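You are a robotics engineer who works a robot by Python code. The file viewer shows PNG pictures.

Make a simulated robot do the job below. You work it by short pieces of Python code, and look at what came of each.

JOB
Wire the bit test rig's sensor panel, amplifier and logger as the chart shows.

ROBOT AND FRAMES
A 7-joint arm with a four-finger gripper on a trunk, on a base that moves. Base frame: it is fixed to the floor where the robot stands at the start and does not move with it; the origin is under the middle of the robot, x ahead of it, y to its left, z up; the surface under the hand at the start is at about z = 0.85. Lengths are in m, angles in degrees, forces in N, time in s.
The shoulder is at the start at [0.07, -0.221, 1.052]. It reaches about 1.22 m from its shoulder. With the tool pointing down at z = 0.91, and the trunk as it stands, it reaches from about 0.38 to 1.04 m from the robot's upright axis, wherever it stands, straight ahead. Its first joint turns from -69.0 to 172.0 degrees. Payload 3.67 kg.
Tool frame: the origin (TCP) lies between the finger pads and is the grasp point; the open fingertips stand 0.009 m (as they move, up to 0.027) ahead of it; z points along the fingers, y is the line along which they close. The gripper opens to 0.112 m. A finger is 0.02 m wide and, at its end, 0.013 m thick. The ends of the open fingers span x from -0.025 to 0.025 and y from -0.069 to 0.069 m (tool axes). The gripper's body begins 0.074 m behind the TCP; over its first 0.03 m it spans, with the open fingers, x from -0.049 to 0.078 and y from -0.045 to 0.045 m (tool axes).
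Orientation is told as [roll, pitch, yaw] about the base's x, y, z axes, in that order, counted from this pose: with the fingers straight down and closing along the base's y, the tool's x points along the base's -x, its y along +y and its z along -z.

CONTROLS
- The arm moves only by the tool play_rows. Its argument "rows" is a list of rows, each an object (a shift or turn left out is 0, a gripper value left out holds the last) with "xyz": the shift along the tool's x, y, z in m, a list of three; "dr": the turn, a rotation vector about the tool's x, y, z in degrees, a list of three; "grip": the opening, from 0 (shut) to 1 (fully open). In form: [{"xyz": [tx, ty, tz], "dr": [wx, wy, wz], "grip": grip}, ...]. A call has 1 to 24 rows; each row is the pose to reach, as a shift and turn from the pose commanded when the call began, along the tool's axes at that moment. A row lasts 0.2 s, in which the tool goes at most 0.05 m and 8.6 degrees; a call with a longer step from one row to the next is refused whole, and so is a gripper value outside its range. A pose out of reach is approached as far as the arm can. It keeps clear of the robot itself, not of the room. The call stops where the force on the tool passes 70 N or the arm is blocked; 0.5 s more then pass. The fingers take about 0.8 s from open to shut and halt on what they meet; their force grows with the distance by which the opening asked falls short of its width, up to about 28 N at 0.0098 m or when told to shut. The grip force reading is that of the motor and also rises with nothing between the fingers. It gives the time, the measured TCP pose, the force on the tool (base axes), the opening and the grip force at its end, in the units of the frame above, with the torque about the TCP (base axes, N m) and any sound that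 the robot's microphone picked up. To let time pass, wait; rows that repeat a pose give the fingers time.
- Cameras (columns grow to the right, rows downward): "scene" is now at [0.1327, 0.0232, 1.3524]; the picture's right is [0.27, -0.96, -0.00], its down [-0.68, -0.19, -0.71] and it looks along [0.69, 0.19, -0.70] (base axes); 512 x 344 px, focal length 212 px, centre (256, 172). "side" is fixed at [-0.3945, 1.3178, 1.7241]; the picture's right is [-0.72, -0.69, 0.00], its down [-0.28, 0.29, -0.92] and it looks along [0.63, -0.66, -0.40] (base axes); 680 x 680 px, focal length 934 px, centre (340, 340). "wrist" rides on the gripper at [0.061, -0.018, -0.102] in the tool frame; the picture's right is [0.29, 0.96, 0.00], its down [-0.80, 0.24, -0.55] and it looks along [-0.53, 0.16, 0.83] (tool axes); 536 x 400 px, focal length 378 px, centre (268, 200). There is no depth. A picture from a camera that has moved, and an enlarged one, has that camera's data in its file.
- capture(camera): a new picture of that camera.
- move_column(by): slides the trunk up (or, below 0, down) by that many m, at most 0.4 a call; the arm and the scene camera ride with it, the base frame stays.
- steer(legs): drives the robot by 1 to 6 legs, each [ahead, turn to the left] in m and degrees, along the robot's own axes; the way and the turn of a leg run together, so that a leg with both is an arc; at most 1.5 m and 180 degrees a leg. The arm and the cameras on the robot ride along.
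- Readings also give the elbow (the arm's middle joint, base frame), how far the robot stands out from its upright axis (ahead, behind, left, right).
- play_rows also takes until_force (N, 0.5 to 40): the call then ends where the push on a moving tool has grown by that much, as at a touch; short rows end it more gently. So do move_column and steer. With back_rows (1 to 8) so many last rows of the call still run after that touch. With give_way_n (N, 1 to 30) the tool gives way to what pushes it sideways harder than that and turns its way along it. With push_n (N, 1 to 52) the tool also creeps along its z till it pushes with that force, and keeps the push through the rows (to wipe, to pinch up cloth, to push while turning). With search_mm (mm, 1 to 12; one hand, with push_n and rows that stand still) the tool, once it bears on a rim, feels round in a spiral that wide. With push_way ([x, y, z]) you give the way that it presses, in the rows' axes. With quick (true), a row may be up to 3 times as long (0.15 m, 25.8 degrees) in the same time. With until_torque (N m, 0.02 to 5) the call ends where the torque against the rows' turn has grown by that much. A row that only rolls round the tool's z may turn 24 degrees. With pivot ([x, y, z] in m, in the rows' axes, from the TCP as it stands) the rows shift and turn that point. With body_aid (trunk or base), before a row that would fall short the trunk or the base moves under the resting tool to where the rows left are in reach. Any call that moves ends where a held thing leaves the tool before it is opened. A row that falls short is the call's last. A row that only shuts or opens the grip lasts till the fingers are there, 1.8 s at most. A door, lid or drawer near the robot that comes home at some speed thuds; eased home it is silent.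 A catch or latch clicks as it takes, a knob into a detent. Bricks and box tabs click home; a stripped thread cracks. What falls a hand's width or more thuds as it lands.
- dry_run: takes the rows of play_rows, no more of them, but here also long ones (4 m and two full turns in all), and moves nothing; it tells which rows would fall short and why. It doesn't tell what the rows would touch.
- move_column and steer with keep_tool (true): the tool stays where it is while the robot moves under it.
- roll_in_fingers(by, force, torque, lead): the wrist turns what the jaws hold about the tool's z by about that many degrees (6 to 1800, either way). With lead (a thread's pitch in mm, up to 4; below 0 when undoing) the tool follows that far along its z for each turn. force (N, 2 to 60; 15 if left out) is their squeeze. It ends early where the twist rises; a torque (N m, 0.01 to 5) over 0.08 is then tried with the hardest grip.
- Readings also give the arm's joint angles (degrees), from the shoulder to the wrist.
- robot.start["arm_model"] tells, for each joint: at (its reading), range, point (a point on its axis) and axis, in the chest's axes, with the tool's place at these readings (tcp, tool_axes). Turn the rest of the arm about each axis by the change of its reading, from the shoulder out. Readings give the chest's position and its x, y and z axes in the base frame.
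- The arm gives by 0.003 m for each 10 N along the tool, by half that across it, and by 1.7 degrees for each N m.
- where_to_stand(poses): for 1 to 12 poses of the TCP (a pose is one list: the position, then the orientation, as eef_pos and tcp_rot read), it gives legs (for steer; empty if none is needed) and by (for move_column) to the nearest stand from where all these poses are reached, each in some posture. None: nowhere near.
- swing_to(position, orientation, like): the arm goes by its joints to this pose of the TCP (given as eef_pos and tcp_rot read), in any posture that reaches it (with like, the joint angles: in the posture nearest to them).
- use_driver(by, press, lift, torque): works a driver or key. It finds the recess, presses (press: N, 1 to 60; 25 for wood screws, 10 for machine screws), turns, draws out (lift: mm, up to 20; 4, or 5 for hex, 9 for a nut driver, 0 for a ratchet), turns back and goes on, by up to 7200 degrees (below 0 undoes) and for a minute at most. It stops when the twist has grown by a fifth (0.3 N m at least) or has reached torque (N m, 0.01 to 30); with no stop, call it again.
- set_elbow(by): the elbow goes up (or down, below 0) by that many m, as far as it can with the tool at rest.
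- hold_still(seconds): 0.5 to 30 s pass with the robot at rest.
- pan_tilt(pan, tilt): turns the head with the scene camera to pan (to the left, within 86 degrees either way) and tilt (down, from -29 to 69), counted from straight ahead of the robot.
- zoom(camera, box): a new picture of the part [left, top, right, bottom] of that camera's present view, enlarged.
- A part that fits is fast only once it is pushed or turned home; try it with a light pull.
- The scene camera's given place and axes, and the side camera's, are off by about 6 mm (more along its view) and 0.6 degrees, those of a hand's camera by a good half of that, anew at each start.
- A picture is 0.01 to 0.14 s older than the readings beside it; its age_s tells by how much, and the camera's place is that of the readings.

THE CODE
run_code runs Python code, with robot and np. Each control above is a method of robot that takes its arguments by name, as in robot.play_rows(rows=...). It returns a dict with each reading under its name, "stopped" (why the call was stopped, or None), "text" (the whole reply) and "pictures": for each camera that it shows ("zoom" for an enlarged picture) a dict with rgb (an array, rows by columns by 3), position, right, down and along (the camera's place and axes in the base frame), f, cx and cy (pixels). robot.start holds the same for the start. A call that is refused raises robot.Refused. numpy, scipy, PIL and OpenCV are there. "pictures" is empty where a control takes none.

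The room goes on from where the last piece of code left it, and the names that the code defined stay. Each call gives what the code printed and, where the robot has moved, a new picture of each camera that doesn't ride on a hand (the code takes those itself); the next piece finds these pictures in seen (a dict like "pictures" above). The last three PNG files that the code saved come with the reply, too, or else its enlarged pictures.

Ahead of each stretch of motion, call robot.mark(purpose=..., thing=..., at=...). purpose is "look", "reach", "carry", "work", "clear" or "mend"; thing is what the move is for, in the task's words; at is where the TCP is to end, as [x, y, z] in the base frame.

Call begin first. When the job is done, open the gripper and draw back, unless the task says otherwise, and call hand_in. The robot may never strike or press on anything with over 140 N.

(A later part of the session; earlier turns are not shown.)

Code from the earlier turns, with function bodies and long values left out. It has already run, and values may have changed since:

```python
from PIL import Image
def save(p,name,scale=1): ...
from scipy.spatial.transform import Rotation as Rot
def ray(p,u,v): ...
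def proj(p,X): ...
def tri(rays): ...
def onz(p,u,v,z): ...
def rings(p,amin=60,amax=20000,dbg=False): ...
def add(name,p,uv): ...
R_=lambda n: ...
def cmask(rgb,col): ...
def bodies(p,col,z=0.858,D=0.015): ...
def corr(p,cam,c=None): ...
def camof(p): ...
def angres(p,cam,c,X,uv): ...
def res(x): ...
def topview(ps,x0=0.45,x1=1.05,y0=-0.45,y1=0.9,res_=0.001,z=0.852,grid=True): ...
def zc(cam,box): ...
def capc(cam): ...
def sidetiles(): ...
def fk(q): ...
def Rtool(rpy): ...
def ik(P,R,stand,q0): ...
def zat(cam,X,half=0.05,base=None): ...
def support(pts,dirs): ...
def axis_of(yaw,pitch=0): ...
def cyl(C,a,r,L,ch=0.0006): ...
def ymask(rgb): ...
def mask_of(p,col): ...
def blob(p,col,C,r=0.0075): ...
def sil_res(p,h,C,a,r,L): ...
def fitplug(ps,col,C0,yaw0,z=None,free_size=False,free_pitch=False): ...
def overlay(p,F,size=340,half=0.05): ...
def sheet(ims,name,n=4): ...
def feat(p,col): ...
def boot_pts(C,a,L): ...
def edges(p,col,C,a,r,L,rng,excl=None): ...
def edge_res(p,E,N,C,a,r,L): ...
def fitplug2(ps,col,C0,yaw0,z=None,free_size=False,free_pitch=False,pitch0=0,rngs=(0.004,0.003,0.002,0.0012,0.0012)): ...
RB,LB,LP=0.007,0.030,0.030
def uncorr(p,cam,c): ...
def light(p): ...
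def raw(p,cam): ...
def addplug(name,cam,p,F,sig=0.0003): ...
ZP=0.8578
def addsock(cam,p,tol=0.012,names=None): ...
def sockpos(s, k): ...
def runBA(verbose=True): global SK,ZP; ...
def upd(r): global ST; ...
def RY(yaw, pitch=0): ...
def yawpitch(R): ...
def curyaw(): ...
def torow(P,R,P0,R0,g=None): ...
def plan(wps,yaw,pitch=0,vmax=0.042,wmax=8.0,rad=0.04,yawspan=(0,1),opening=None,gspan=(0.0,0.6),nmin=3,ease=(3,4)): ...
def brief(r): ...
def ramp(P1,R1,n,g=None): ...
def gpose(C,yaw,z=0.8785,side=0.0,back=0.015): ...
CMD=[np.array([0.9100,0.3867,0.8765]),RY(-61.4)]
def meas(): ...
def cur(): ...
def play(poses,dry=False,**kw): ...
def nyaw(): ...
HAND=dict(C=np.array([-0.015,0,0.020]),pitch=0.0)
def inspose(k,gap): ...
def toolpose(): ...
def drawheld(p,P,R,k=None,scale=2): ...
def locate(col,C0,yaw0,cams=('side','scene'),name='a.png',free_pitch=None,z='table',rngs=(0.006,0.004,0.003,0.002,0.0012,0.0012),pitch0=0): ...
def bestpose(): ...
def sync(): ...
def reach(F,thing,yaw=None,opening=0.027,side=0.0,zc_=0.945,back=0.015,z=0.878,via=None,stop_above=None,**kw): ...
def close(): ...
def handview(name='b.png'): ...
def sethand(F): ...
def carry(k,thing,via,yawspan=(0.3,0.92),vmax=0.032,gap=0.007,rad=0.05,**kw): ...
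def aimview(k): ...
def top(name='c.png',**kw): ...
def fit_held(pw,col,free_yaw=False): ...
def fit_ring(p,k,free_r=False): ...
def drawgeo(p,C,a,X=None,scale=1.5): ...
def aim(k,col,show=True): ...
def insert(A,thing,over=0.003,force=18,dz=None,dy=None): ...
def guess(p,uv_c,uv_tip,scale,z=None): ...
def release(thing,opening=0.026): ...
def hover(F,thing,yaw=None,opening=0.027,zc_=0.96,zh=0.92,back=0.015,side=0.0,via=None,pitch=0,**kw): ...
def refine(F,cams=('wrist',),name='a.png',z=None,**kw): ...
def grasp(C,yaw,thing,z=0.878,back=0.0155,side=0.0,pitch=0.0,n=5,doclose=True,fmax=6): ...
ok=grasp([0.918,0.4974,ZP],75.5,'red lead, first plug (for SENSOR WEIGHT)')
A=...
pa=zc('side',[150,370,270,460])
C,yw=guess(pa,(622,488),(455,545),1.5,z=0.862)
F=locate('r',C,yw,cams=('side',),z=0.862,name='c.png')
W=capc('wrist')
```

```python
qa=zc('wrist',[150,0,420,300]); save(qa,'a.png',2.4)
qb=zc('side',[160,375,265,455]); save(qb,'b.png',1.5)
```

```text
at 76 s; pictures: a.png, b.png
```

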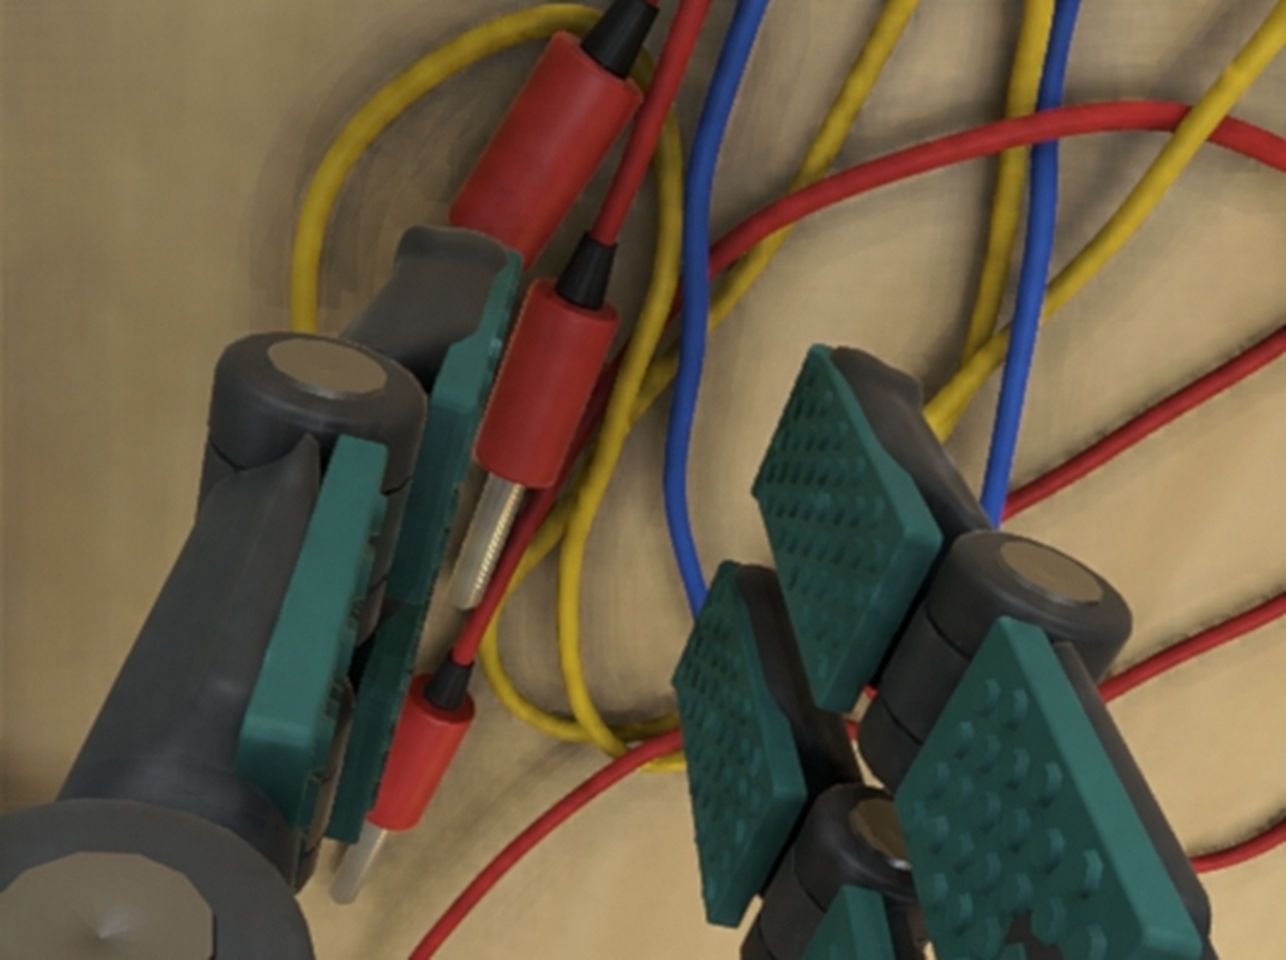

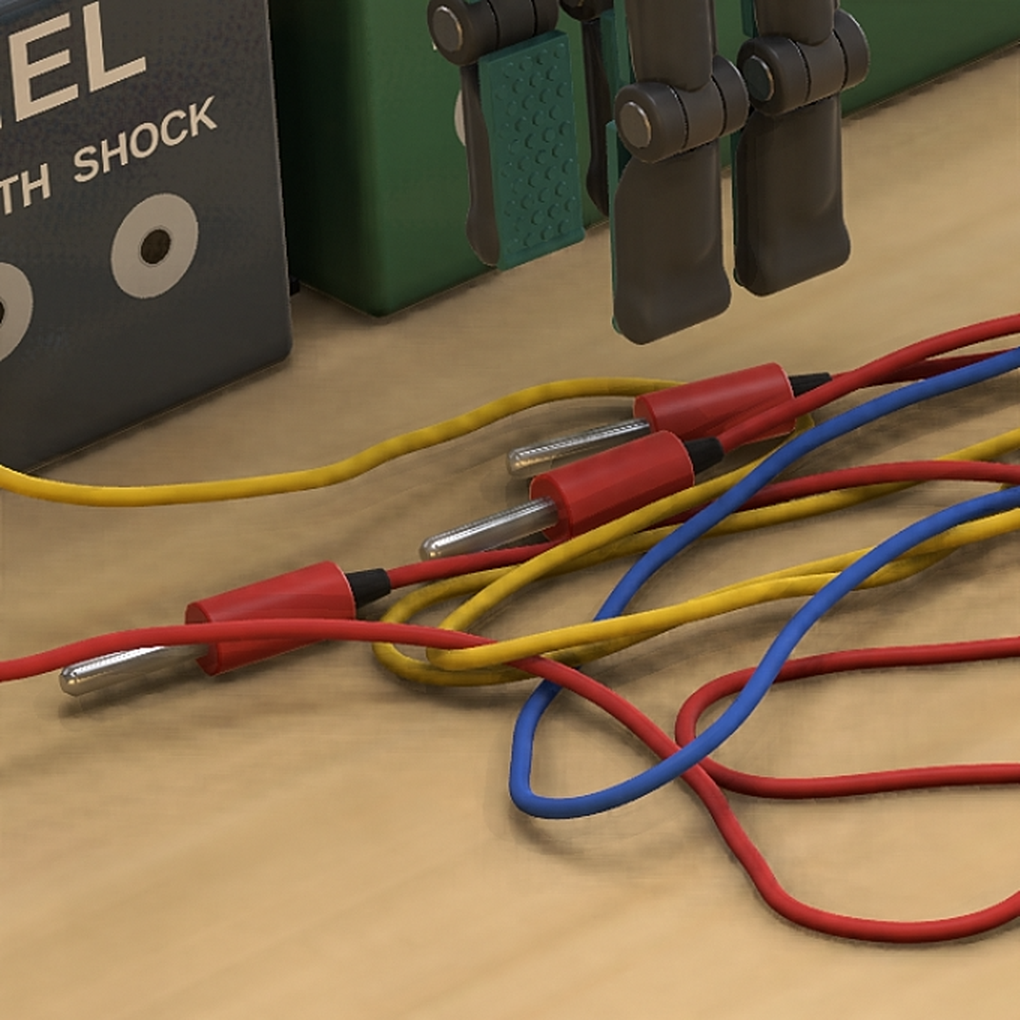

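```python
def tp(a,b,pa_=None,pb_=None,sa=2.4,sb=1.5):
    X,e=tri([ray(pa_ or qa,a[0]/sa,a[1]/sa),ray(pb_ or qb,b[0]/sb,b[1]/sb)]); return X,round(e[0]*2000,1)
def plug_from(tip,boot,col):
    a=tip-boot; L=np.linalg.norm(a); a/=L
    C=(tip+boot)/2-a*0.008   # tip point 2 mm inside the pin's end, boot's rear end 12 mm behind the sleeve
    F=dict(C=C,yaw=np.degrees(np.arctan2(a[1],a[0])),pitch=np.degrees(np.arcsin(a[2])),col=col,r=RB,L=LB)
    print('len %.4f'%L,C,'yaw %.1f pitch %.1f'%(F['yaw'],F['pitch'])); return F
t,e1=tp((467,596),(430,550)); b,e2=tp((602,240),(720,447)); print(t,b,e1,e2); F2a=plug_from(t,b,'r')
t,e1=tp((343,893),(70,683)); b,e2=tp((462,660),(388,581)); print(t,b,e1,e2); F1b=plug_from(t,b,'r')
b,e2=tp((640,0),(830,383)); print('R2b boot',b,e2)
def curve3d(ca,cb,sa=2.4,sb=1.5,pa_=None,pb_=None):
    cb=np.array(cb,float); t=np.linspace(0,len(cb)-1,200); cb=np.stack([np.interp(t,np.arange(len(cb)),cb[:,k]) for k in(0,1)],1)
    for a in ca:
        rs=[tp(a,b,pa_,pb_,sa,sb) for b in cb]; X,e=min(rs,key=lambda r:r[1]); print('  ',X,e)
print('Y1a'); curve3d([(668,220),(648,340),(605,460),(575,560),(570,650)],[(805,428),(770,455),(700,492),(620,526),(540,565),(480,602),(440,640)])
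print('B1a'); curve3d([(715,120),(697,230),(693,340),(677,460),(690,590)],[(1020,358),(930,388),(840,428),(780,462),(720,510),(650,565),(605,615)])
print('R1b cable'); curve3d([(500,580),(545,500),(600,400),(730,248)],[(390,580),(480,563),(545,548),(690,515),(760,497),(860,478)])
print('R1a'); curve3d([(430,945),(500,860),(570,805),(650,752)],[(0,672),(100,643),(200,633),(330,629),(440,638),(500,652)])
sheet([overlay(qa,F2a,500,0.05),overlay(qb,F2a,500,0.05)],'a.png',2)
```

```text
[0.8908 0.3576 0.8587] [0.8834 0.2904 0.859 ] 2.9 1.0
len 0.0676 [0.8862 0.3161 0.8589] yaw 83.7 pitch -0.2
[0.9008 0.438  0.8575] [0.8883 0.3711 0.8583] 2.2 1.4
len 0.0682 [0.8931 0.3967 0.858 ] yaw 79.4 pitch -0.6
R2b boot [0.8868 0.2583 0.8602] 0.8
Y1a
   [0.8744 0.2847 0.8589] 0.0
   [0.8721 0.3029 0.8591] 0.0
   [0.8731 0.3246 0.8586] 0.1
   [0.873  0.3445 0.8581] 0.1
   [0.8692 0.3629 0.8586] 0.1
B1a
   [0.8721 0.2698 0.8592] 0.0
   [0.87   0.2849 0.8592] 0.1
   [0.8653 0.3009 0.8593] 0.2
   [0.8613 0.3221 0.857 ] 0.1
   [0.8514 0.3458 0.8566] 0.1
R1b cable
   [0.8847 0.3529 0.8566] 0.0
   [0.8806 0.3358 0.8555] 0.2
   [0.8761 0.3163 0.8542] 0.2
   [0.8637 0.2871 0.8553] 0.0
R1a
   [0.8806 0.4302 0.8731] 0.0
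   [0.8714 0.4075 0.8688] 0.2
   [0.8613 0.3927 0.8659] 0.0
   [0.8492 0.3792 0.8619] 0.0
at 76 s; pictures: a.png
```

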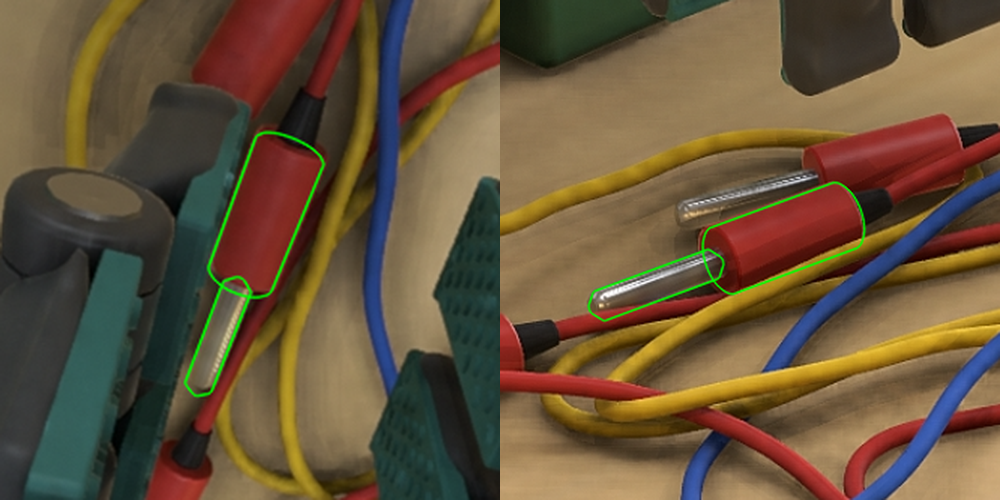

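```python
Pt,Rt=toolpose(); print(Pt,bestpose()[0],cur()[0],yawpitch(Rt))
def wz(p,u,v,z,s=2.4): return onz(p,u/s,v/s,z)-Rt[:,1]*0.0015
t=wz(qa,467,596,ZP); b=wz(qa,602,240,ZP+0.0005); F2a=plug_from(t,b,'r')
a=axis_of(F2a['yaw']); e=np.cross([0,0,1.],a)
def rel(X): return np.round([(X-F2a['C'])@a*1000,(X-F2a['C'])@e*1000,(X[2]-0.85)*1000],1)
print('R2b sleeve front/rear',rel(wz(qa,490,238,ZP)),rel(wz(qa,600,65,0.858)))
print('R2b tip (side)',rel(onz(qb,517/1.5,461/1.5,0.856)),'R2a tip (side)',rel(onz(qb,430/1.5,550/1.5,ZP)))
for n,pts,z in [('Y1a',[(668,220),(648,340),(605,460),(575,560),(570,650),(600,735)],0.857),('B1a',[(715,120),(697,230),(693,340),(677,460),(690,590)],0.857),('R1b cab',[(462,660),(500,580),(545,500),(600,400),(730,248)],0.854),('arc',[(305,320),(320,190),(420,75),(560,18)],0.853),('Y2',[(490,650),(520,580),(560,520),(650,385),(740,280)],0.852)]:
    print(n,[list(rel(wz(qa,*q,z))) for q in pts])
im=topview([qa],x0=0.83,x1=0.95,y0=0.23,y1=0.45,res_=0.0002,z=0.857); Image.fromarray(im).save('a.png')
```

```text
[0.8792 0.306  0.9346] [0.8811 0.305  0.9343] [0.8819 0.305  0.935 ] (np.float64(87.98817236618629), np.float64(0.29375930756128626))
len 0.0674 [0.887  0.316  0.8572] yaw 84.3 pitch -0.4
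R2b sleeve front/rear [-19.9 -15.8   6.9] [-48.1  -8.9   8. ]
R2b tip (side) [  6.  -25.9   6. ] R2a tip (side) [40.6 -4.2  6.9]
Y1a [[np.float64(-31.9), np.float64(8.2), np.float64(7.0)], [np.float64(-13.7), np.float64(12.4), np.float64(7.0)], [np.float64(7.9), np.float64(13.5), np.float64(7.0)], [np.float64(27.7), np.float64(15.5), np.float64(7.0)], [np.float64(45.9), np.float64(21.2), np.float64(7.0)], [np.float64(62.5), np.float64(33.5), np.float64(7.0)]]
B1a [[np.float64(-47.1), np.float64(9.0), np.float64(7.0)], [np.float64(-32.1), np.float64(12.8), np.float64(7.0)], [np.float64(-16.3), np.float64(19.0), np.float64(7.0)], [np.float64(3.6), np.float64(24.7), np.float64(7.0)], [np.float64(26.1), np.float64(36.7), np.float64(7.0)]]
R1b cab [[np.float64(57.4), np.float64(3.7), np.float64(4.0)], [np.float64(38.1), np.float64(4.8), np.float64(4.0)], [np.float64(20.0), np.float64(7.0), np.float64(4.0)], [np.float64(-0.5), np.float64(9.3), np.float64(4.0)], [np.float64(-30.7), np.float64(19.1), np.float64(4.0)]]
arc [[np.float64(4.1), np.float64(-39.4), np.float64(3.0)], [np.float64(-16.4), np.float64(-41.9), np.float64(3.0)], [np.float64(-37.0), np.float64(-32.3), np.float64(3.0)], [np.float64(-51.0), np.float64(-16.0), np.float64(3.0)]]
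Y2 [[np.float64(54.6), np.float64(8.2), np.float64(2.0)], [np.float64(38.0), np.float64(8.5), np.float64(2.0)], [np.float64(23.8), np.float64(11.1), np.float64(2.0)], [np.float64(-5.2), np.float64(16.4), np.float64(2.0)], [np.float64(-26.3), np.float64(23.0), np.float64(2.0)]]
at 76 s; pictures: a.png
```

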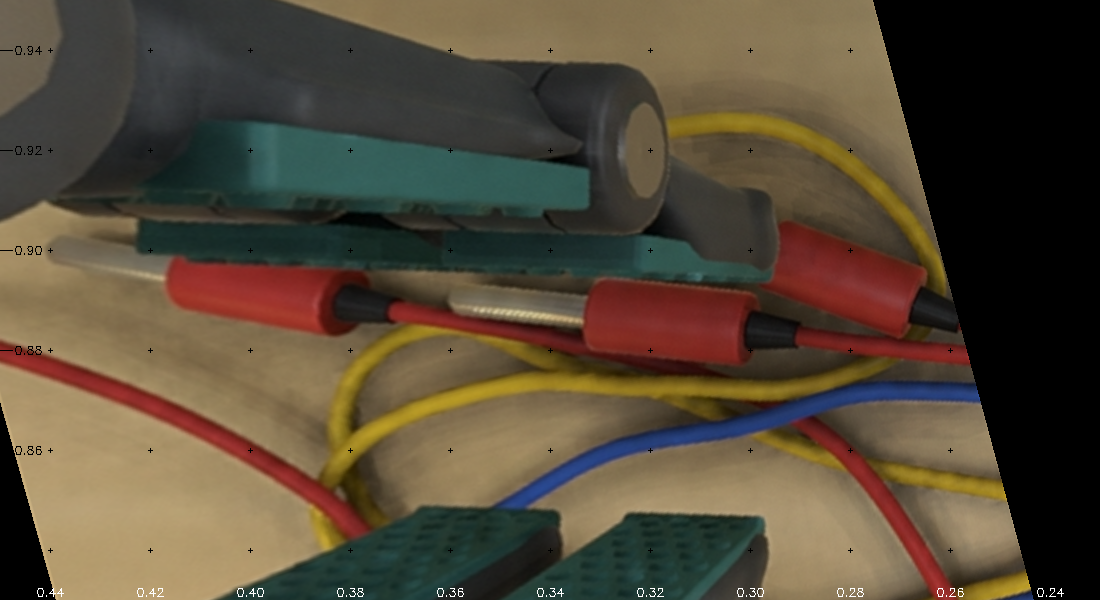

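```python
def leanpose(C,yaw,pitch,roll,s,o,cx=0.025):
    a=axis_of(yaw); Rr=Rot.from_rotvec(a*np.radians(roll)).as_matrix(); R=Rr@RY(yaw,pitch); d=Rr@np.array([0,0,-1.])
    return np.array(C)+a*s+d*o-R@np.array([cx,0,0.027]),R
def syncw():
    Pt,Rt=toolpose(); Pb,Rb=bestpose(); CMD[:]=np.r_[Pt[:2],Pb[2]],Rb
syncw(); C2a=np.r_[F2a['C'][:2],ZP]
P1,R1=leanpose(C2a,84.3,10,15,0.003,-0.015)
robot.mark(purpose='reach',thing='second red lead, first plug (for AMPLIFIER IN 3)',at=list(leanpose(C2a,84.3,10,15,0.003,0.004)[0]))
r=play(ramp(P1,R1,6,g=0.0185/0.112)+[(P1,R1,None)])
print(P1,toolpose()[0])
qa=zc('wrist',[170,20,400,260]); save(qa,'a.png',2.4)
qb=zc('side',[175,375,255,455]); save(qb,'b.png',1.5)
```

```text
t 77.3 pos [0.9036, 0.3353, 0.9007] rot [15.1, -9.6, 81.8] F [0.0, 0.2, -0.8] T [0.03, 0.04, -0.04] open 0.0187 gf 0.1 stop None
    joint angles: [137.6, 31.4, 11.9, 88.5, -17.8, -58.7, -48.1] | joints allow a turn about the tool's z of: [270.0, -150.0]
[0.9011 0.3376 0.9013] [0.9027 0.3357 0.9014]
at 77 s; pictures: scene, side, a.png, b.png
```

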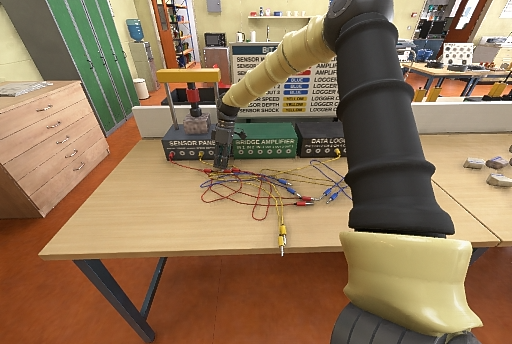

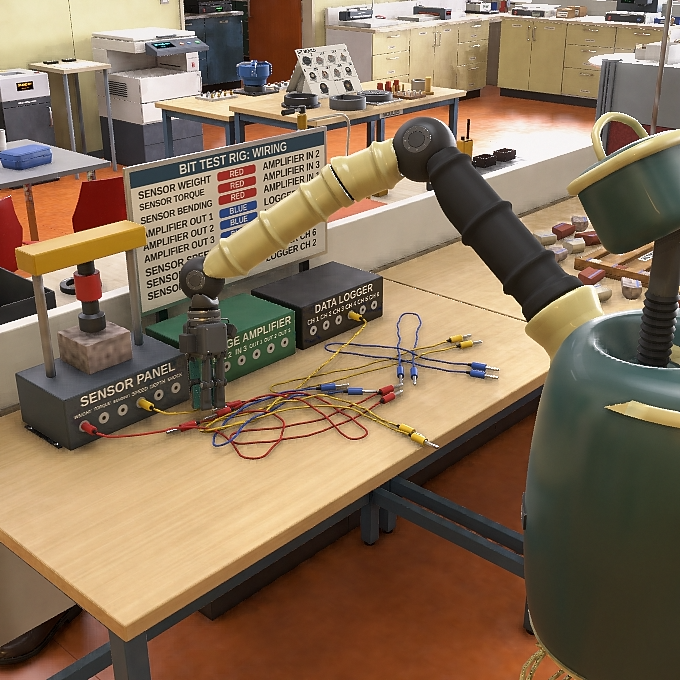

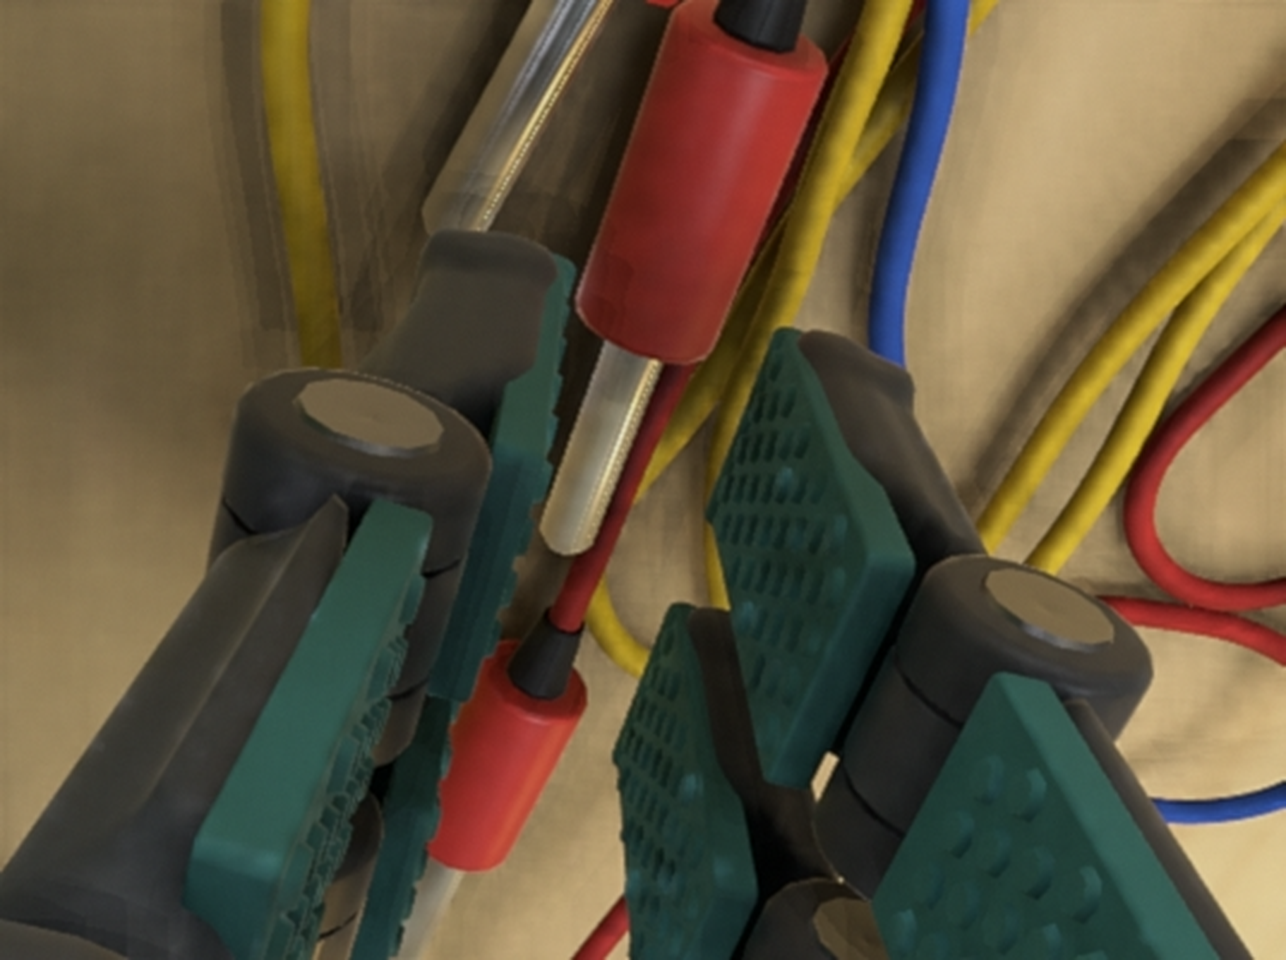

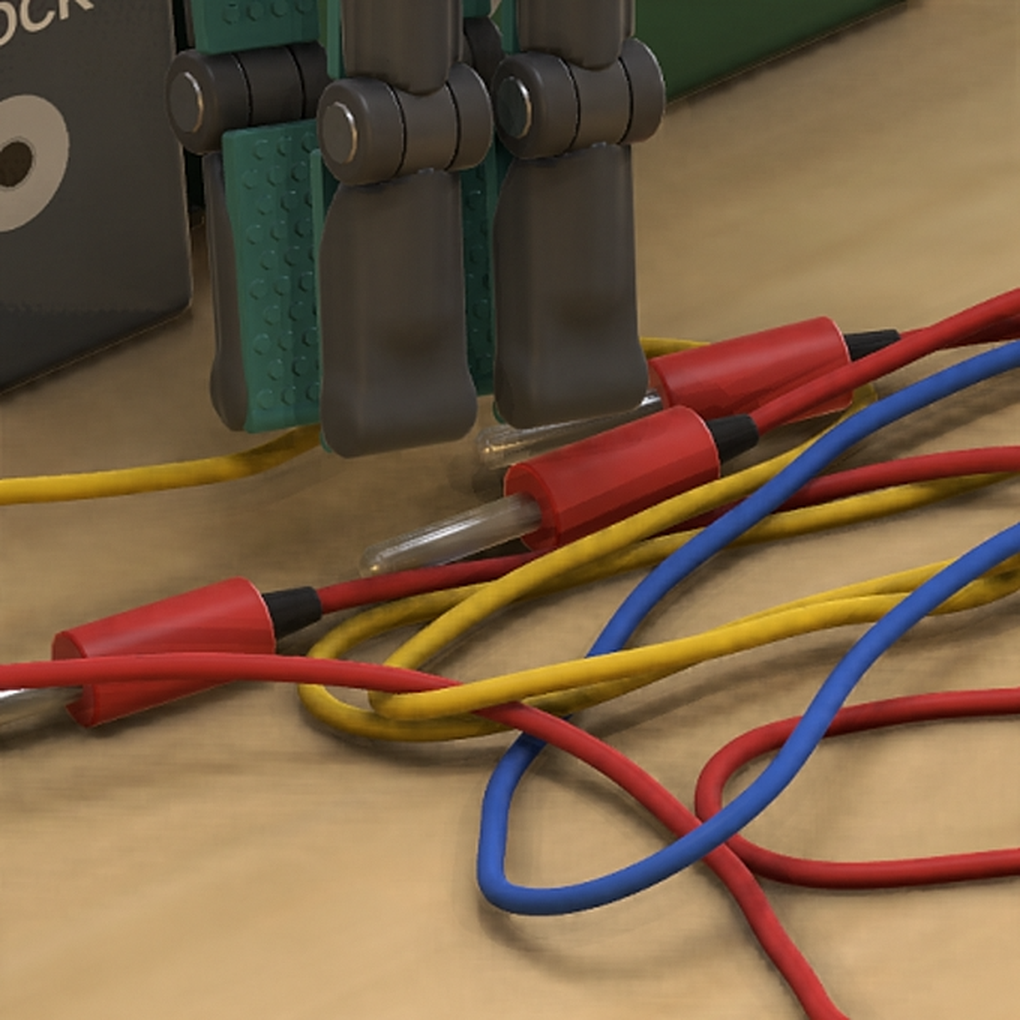

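```python
Pt,Rt=toolpose()
t=onz(qa,568/2.4,533/2.4,ZP); c=onz(qa,698/2.4,180/2.4,ZP); d=t-c; yw=np.degrees(np.arctan2(d[1],d[0])); print(t,c,yw)
G=fitplug2([qa],'r',t-axis_of(yw)*0.042,yw,z=ZP,rngs=(0.002,0.0015,0.001,0.001)); G.pop('H'); print(G)
print('in tool',Rt.T@(G['C']-Pt),'axis',Rt.T@axis_of(G['yaw']),'planned',R1.T@(C2a-P1),R1.T@axis_of(84.3))
sheet([overlay(qa,G,500,0.04),overlay(qb,G,500,0.04)],'a.png',2)
```

```text
[0.8914 0.3565 0.8569] [0.887  0.3132 0.8569] 84.14850959515769
{'C': array([0.887 , 0.3142, 0.8569]), 'yaw': np.float64(84.35962033690669), 'pitch': 0, 'r': 0.007, 'L': 0.03, 'rms': np.float64(0.04158529922111595), 'n': [75], 'col': 'r'}
in tool [0.0304 0.0016 0.042 ] axis [-0.9856  0.0006  0.1691] planned [0.0306 0.     0.0413] [-0.9848  0.      0.1736]
at 77 s; pictures: a.png
```

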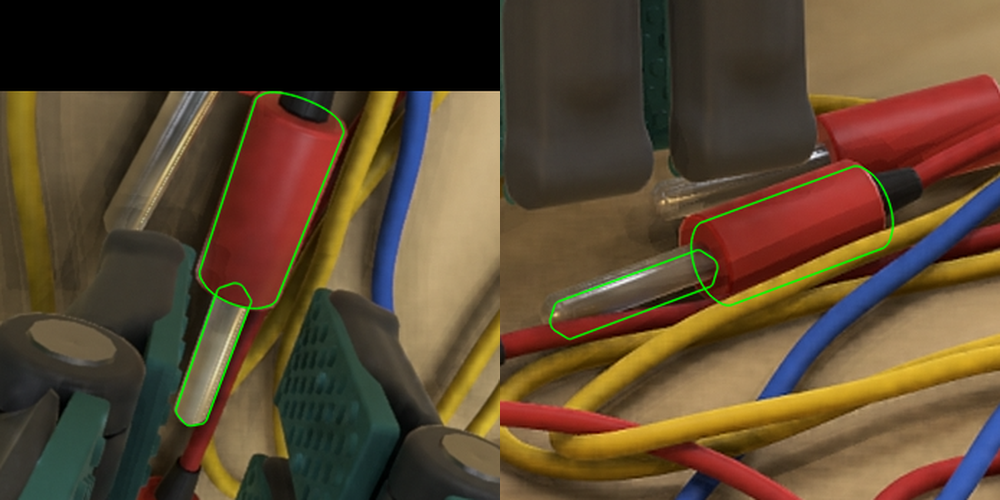

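```python
P2,R2=leanpose(C2a,84.3,10,15,0.003,0.0045)
pp=[(P1+(P2-P1)*t,R1,None) for t in (0.25,0.5,0.68,0.8,0.9,1,1)]
r=play(pp,until_force=7)
print(P2,bestpose()[0])
qa=zc('wrist',[170,20,400,260]); save(qa,'a.png',1.8)
qb=zc('side',[175,375,255,455]); save(qb,'b.png',1.3)
```

```text
t 78.8 pos [0.9017, 0.337, 0.8898] rot [15.0, -9.6, 81.8] F [-0.9, -0.4, 0.3] T [-0.05, 0.01, 0.0] open 0.0187 gf 0.1 stop stopped in row 5: the force on the tool changed by as much as was asked; the commanded pose now lies on the row's line, as far along as the tool got
    joint angles: [137.1, 31.4, 11.8, 89.0, -17.9, -57.6, -48.2] | joints allow a turn about the tool's z of: [270.0, -150.0] | stopped in row 5: the force on the tool changed by as much as was asked; the commanded pose now lies on the row's line, as far along as the tool got
[0.8961 0.3381 0.8824] [0.9012 0.3373 0.8908]
at 79 s; pictures: scene, side, a.png, b.png
```

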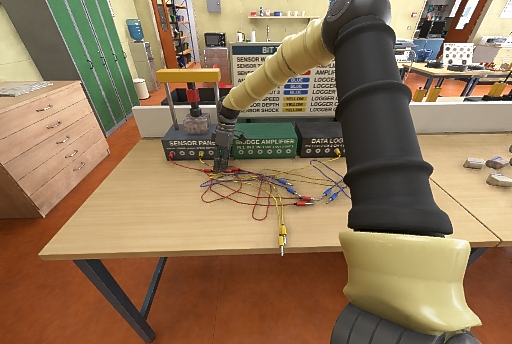

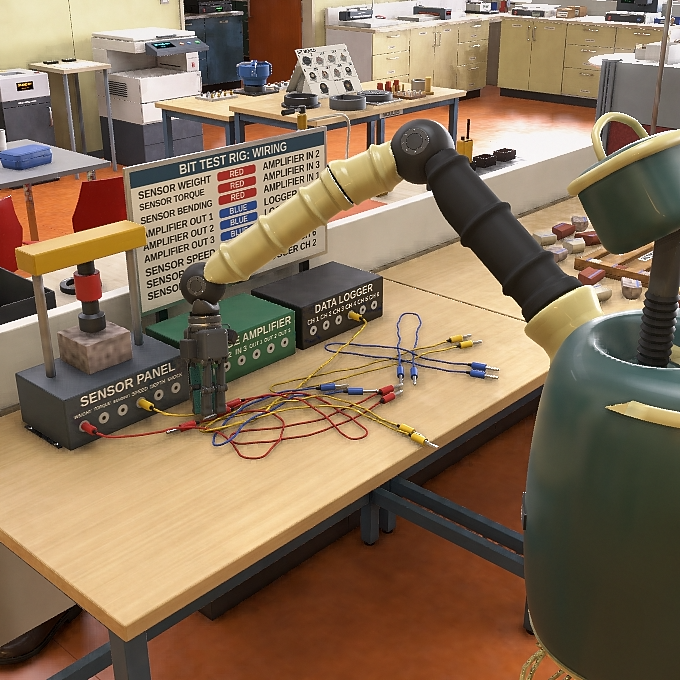

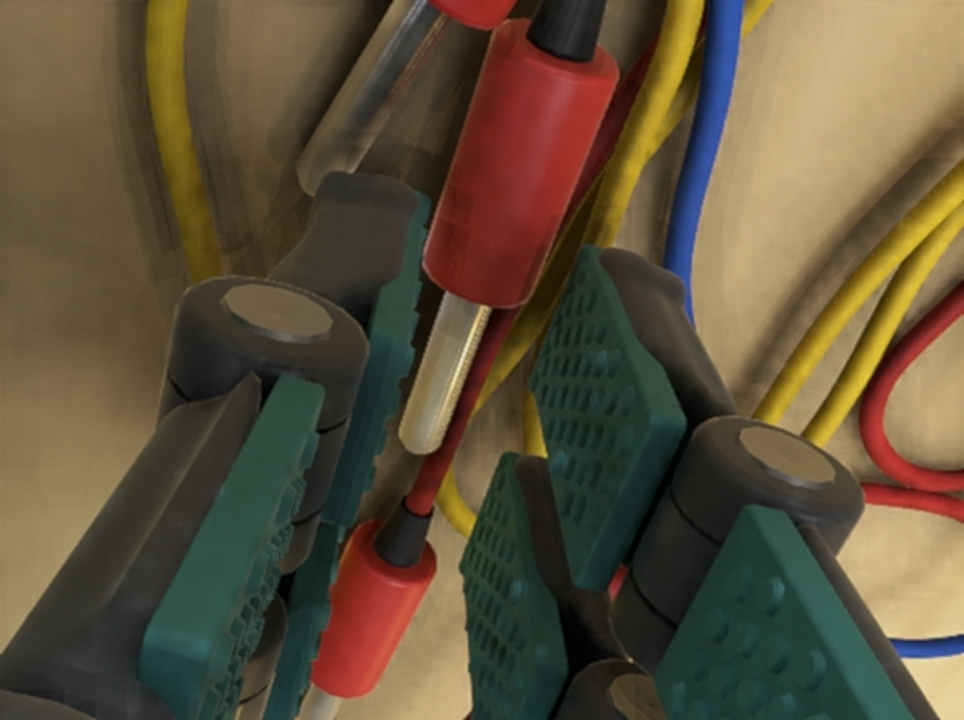

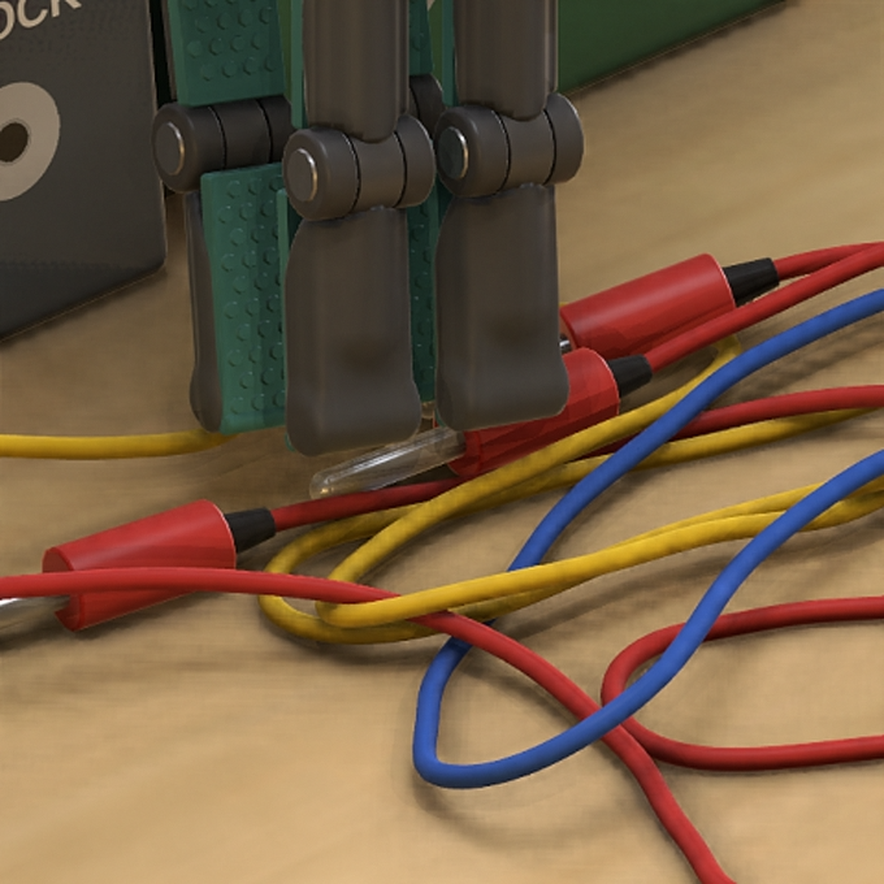

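```python
a=axis_of(84.3); d=(P2-P1)/np.linalg.norm(P2-P1); P,R=cur(); rem=(P2-P)@d; print(rem)
robot.mark(purpose='reach',thing='second red lead, first plug (for AMPLIFIER IN 3)',at=list(P+d*rem+a*0.002))
pp=[(P+a*0.004-d*0.001,R,None),(P+a*0.008,R,None),(P+a*0.008+d*rem*0.5,R,None),(P+a*0.007+d*(rem-0.001),R,None),(P+a*0.004+d*rem,R,None),(P+a*0.002+d*rem,R,None),(P+a*0.002+d*rem,R,None)]
r=play(pp,until_force=10)
print(pp[-1][0],bestpose()[0])
qa=zc('wrist',[170,20,400,260]); save(qa,'a.png',1.8)
qb=zc('side',[175,375,255,455]); save(qb,'b.png',1.3)
```

```text
0.009409722695651362
t 80.3 pos [0.8995, 0.3415, 0.8839] rot [14.7, -9.6, 81.8] F [0.6, 3.4, 5.0] T [0.0, -0.07, 0.05] open 0.0187 gf 0.0 stop None
    joint angles: [136.6, 31.2, 12.0, 89.3, -17.9, -56.7, -48.1] | joints allow a turn about the tool's z of: [270.0, -150.0]
[0.899  0.3395 0.8817] [0.8981 0.3419 0.8847]
at 80 s; pictures: scene, side, a.png, b.png
```

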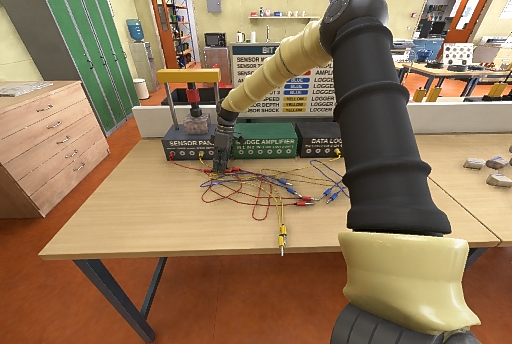

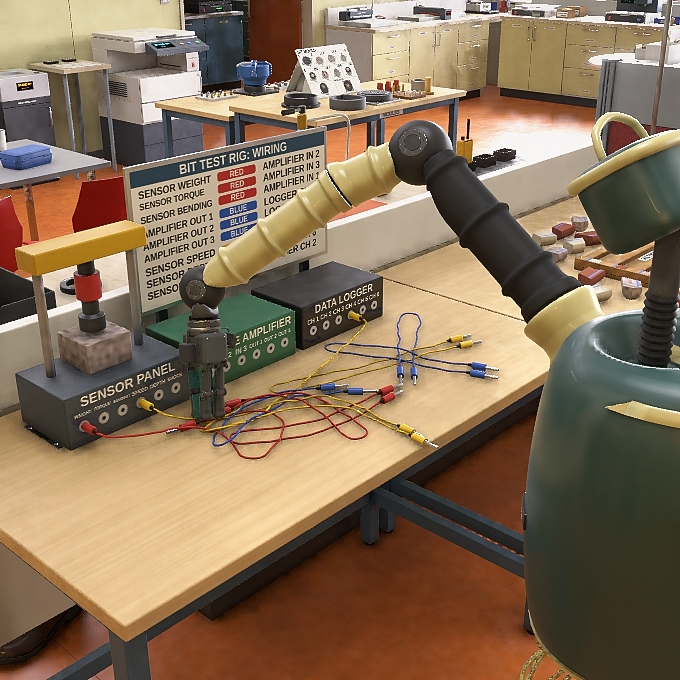

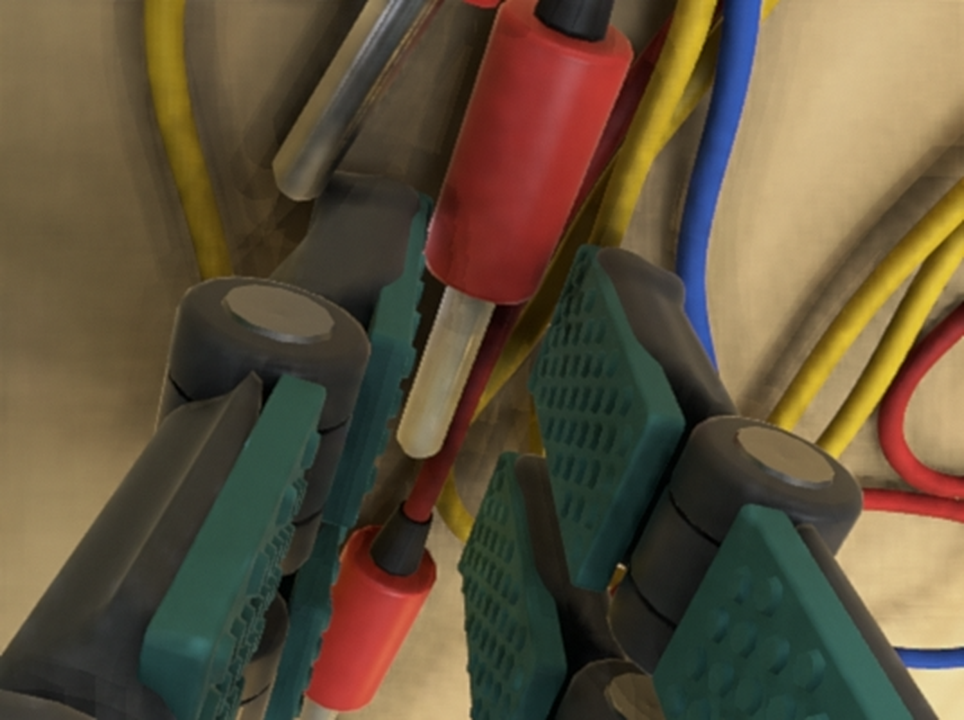

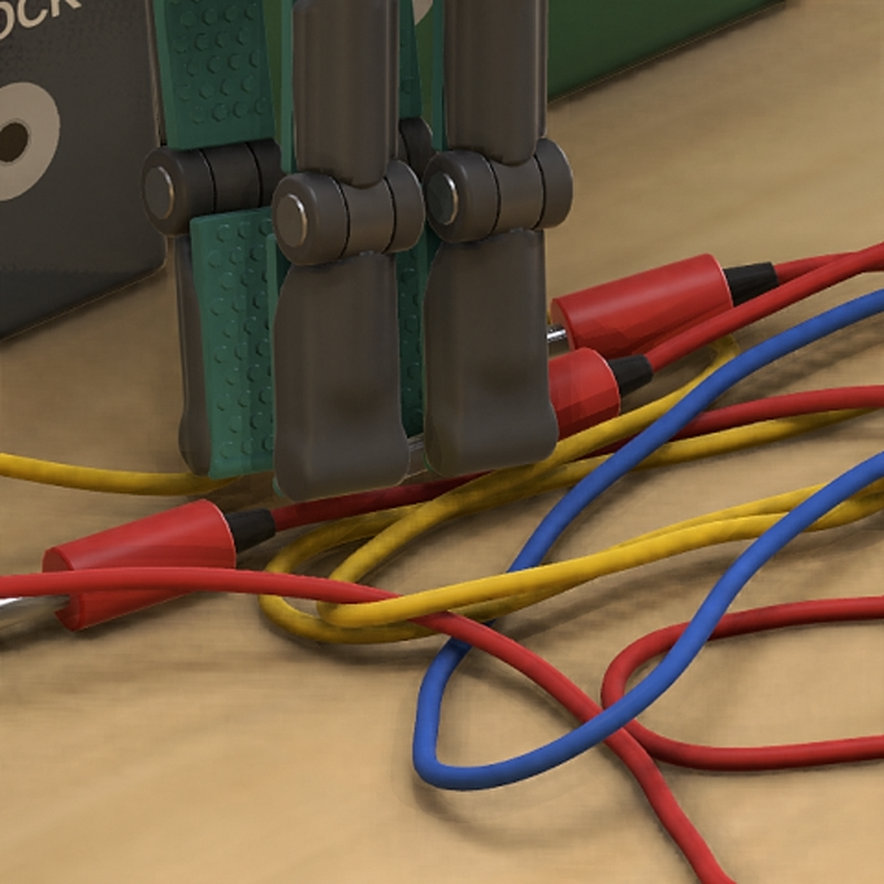

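```python
r=close(); print(bestpose()[0])
qa=zc('wrist',[170,20,400,260]); save(qa,'a.png',1.8)
Pt,Rt=toolpose()
t=onz(qa,422/1.8,440/1.8,ZP)
G=fitplug2([qa],'r',t-axis_of(84.3)*0.042,84.3,z=ZP,rngs=(0.003,0.0015,0.001,0.001)); G.pop('H'); print(G)
print('in tool',Rt.T@(G['C']-Pt),'axis',Rt.T@axis_of(G['yaw']))
sheet([overlay(qa,G,500,0.04)],'b.png',1)
```

```text
t 81.2 pos [0.8994, 0.3405, 0.8846] rot [15.1, -9.7, 81.8] F [-0.5, 2.7, 4.9] T [-0.06, 0.1, -0.08] open 0.0158 gf 25.4 stop None
    mean force: [0.51, 2.53, 5.27] | joint angles: [136.5, 31.3, 12.1, 89.2, -17.7, -57.0, -48.3] | joints allow a turn about the tool's z of: [270.0, -150.0]
[0.8979 0.3406 0.8849]
{'C': array([0.8847, 0.3142, 0.8569]), 'yaw': np.float64(84.99172877944571), 'pitch': 0, 'r': 0.007, 'L': 0.03, 'rms': np.float64(0.14927547435198152), 'n': [70], 'col': 'r'}
in tool [0.0321 0.0017 0.0245] axis [-0.9844  0.0073  0.1759]
at 81 s; pictures: scene, side, a.png, b.png
```

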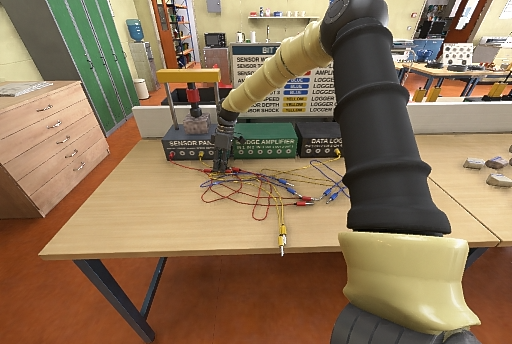

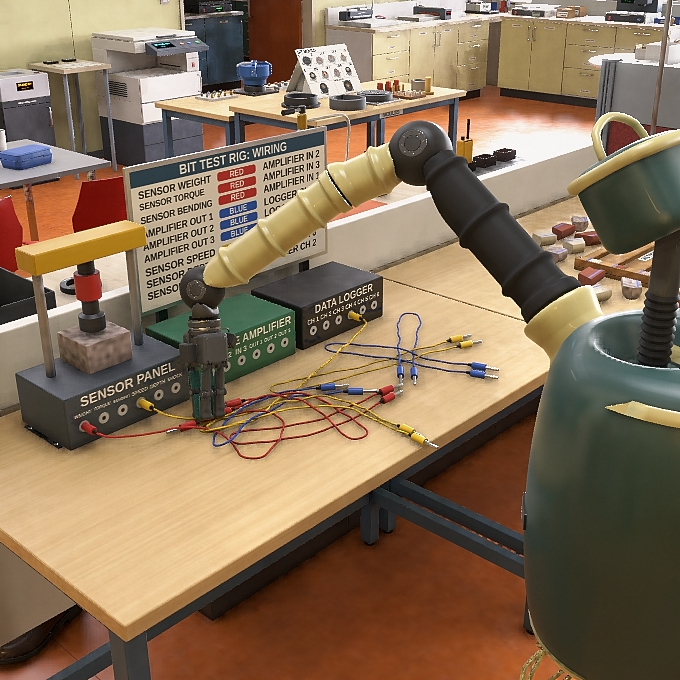

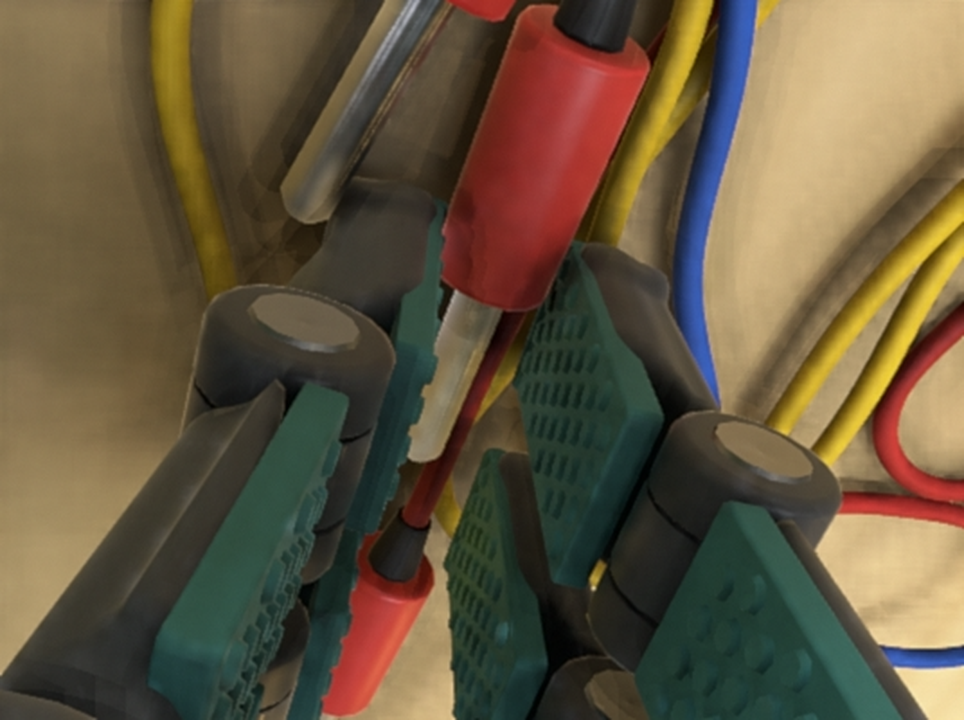

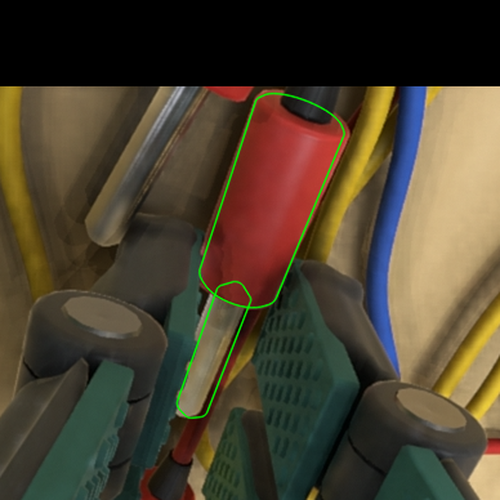

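```python
P,R=cur()
robot.mark(purpose='carry',thing='second red lead, first plug, out of the heap',at=[0.93,0.25,0.88])
r=play(ramp(P+[0.008,-0.002,0.03],R,4))
qa=zc('wrist',[170,20,400,260]); save(qa,'a.png',1.8)
qb=zc('side',[175,365,265,455]); save(qb,'b.png',1.3)
```

```text
t 82.4 pos [0.9072, 0.3367, 0.9118] rot [15.0, -9.7, 81.8] F [0.0, -0.3, 0.3] T [0.0, -0.01, 0.01] open 0.0158 gf 25.9 stop None
    joint angles: [138.1, 31.3, 12.0, 87.8, -17.5, -59.8, -48.4] | joints allow a turn about the tool's z of: [270.0, -150.0]
at 82 s; pictures: scene, side, a.png, b.png
```

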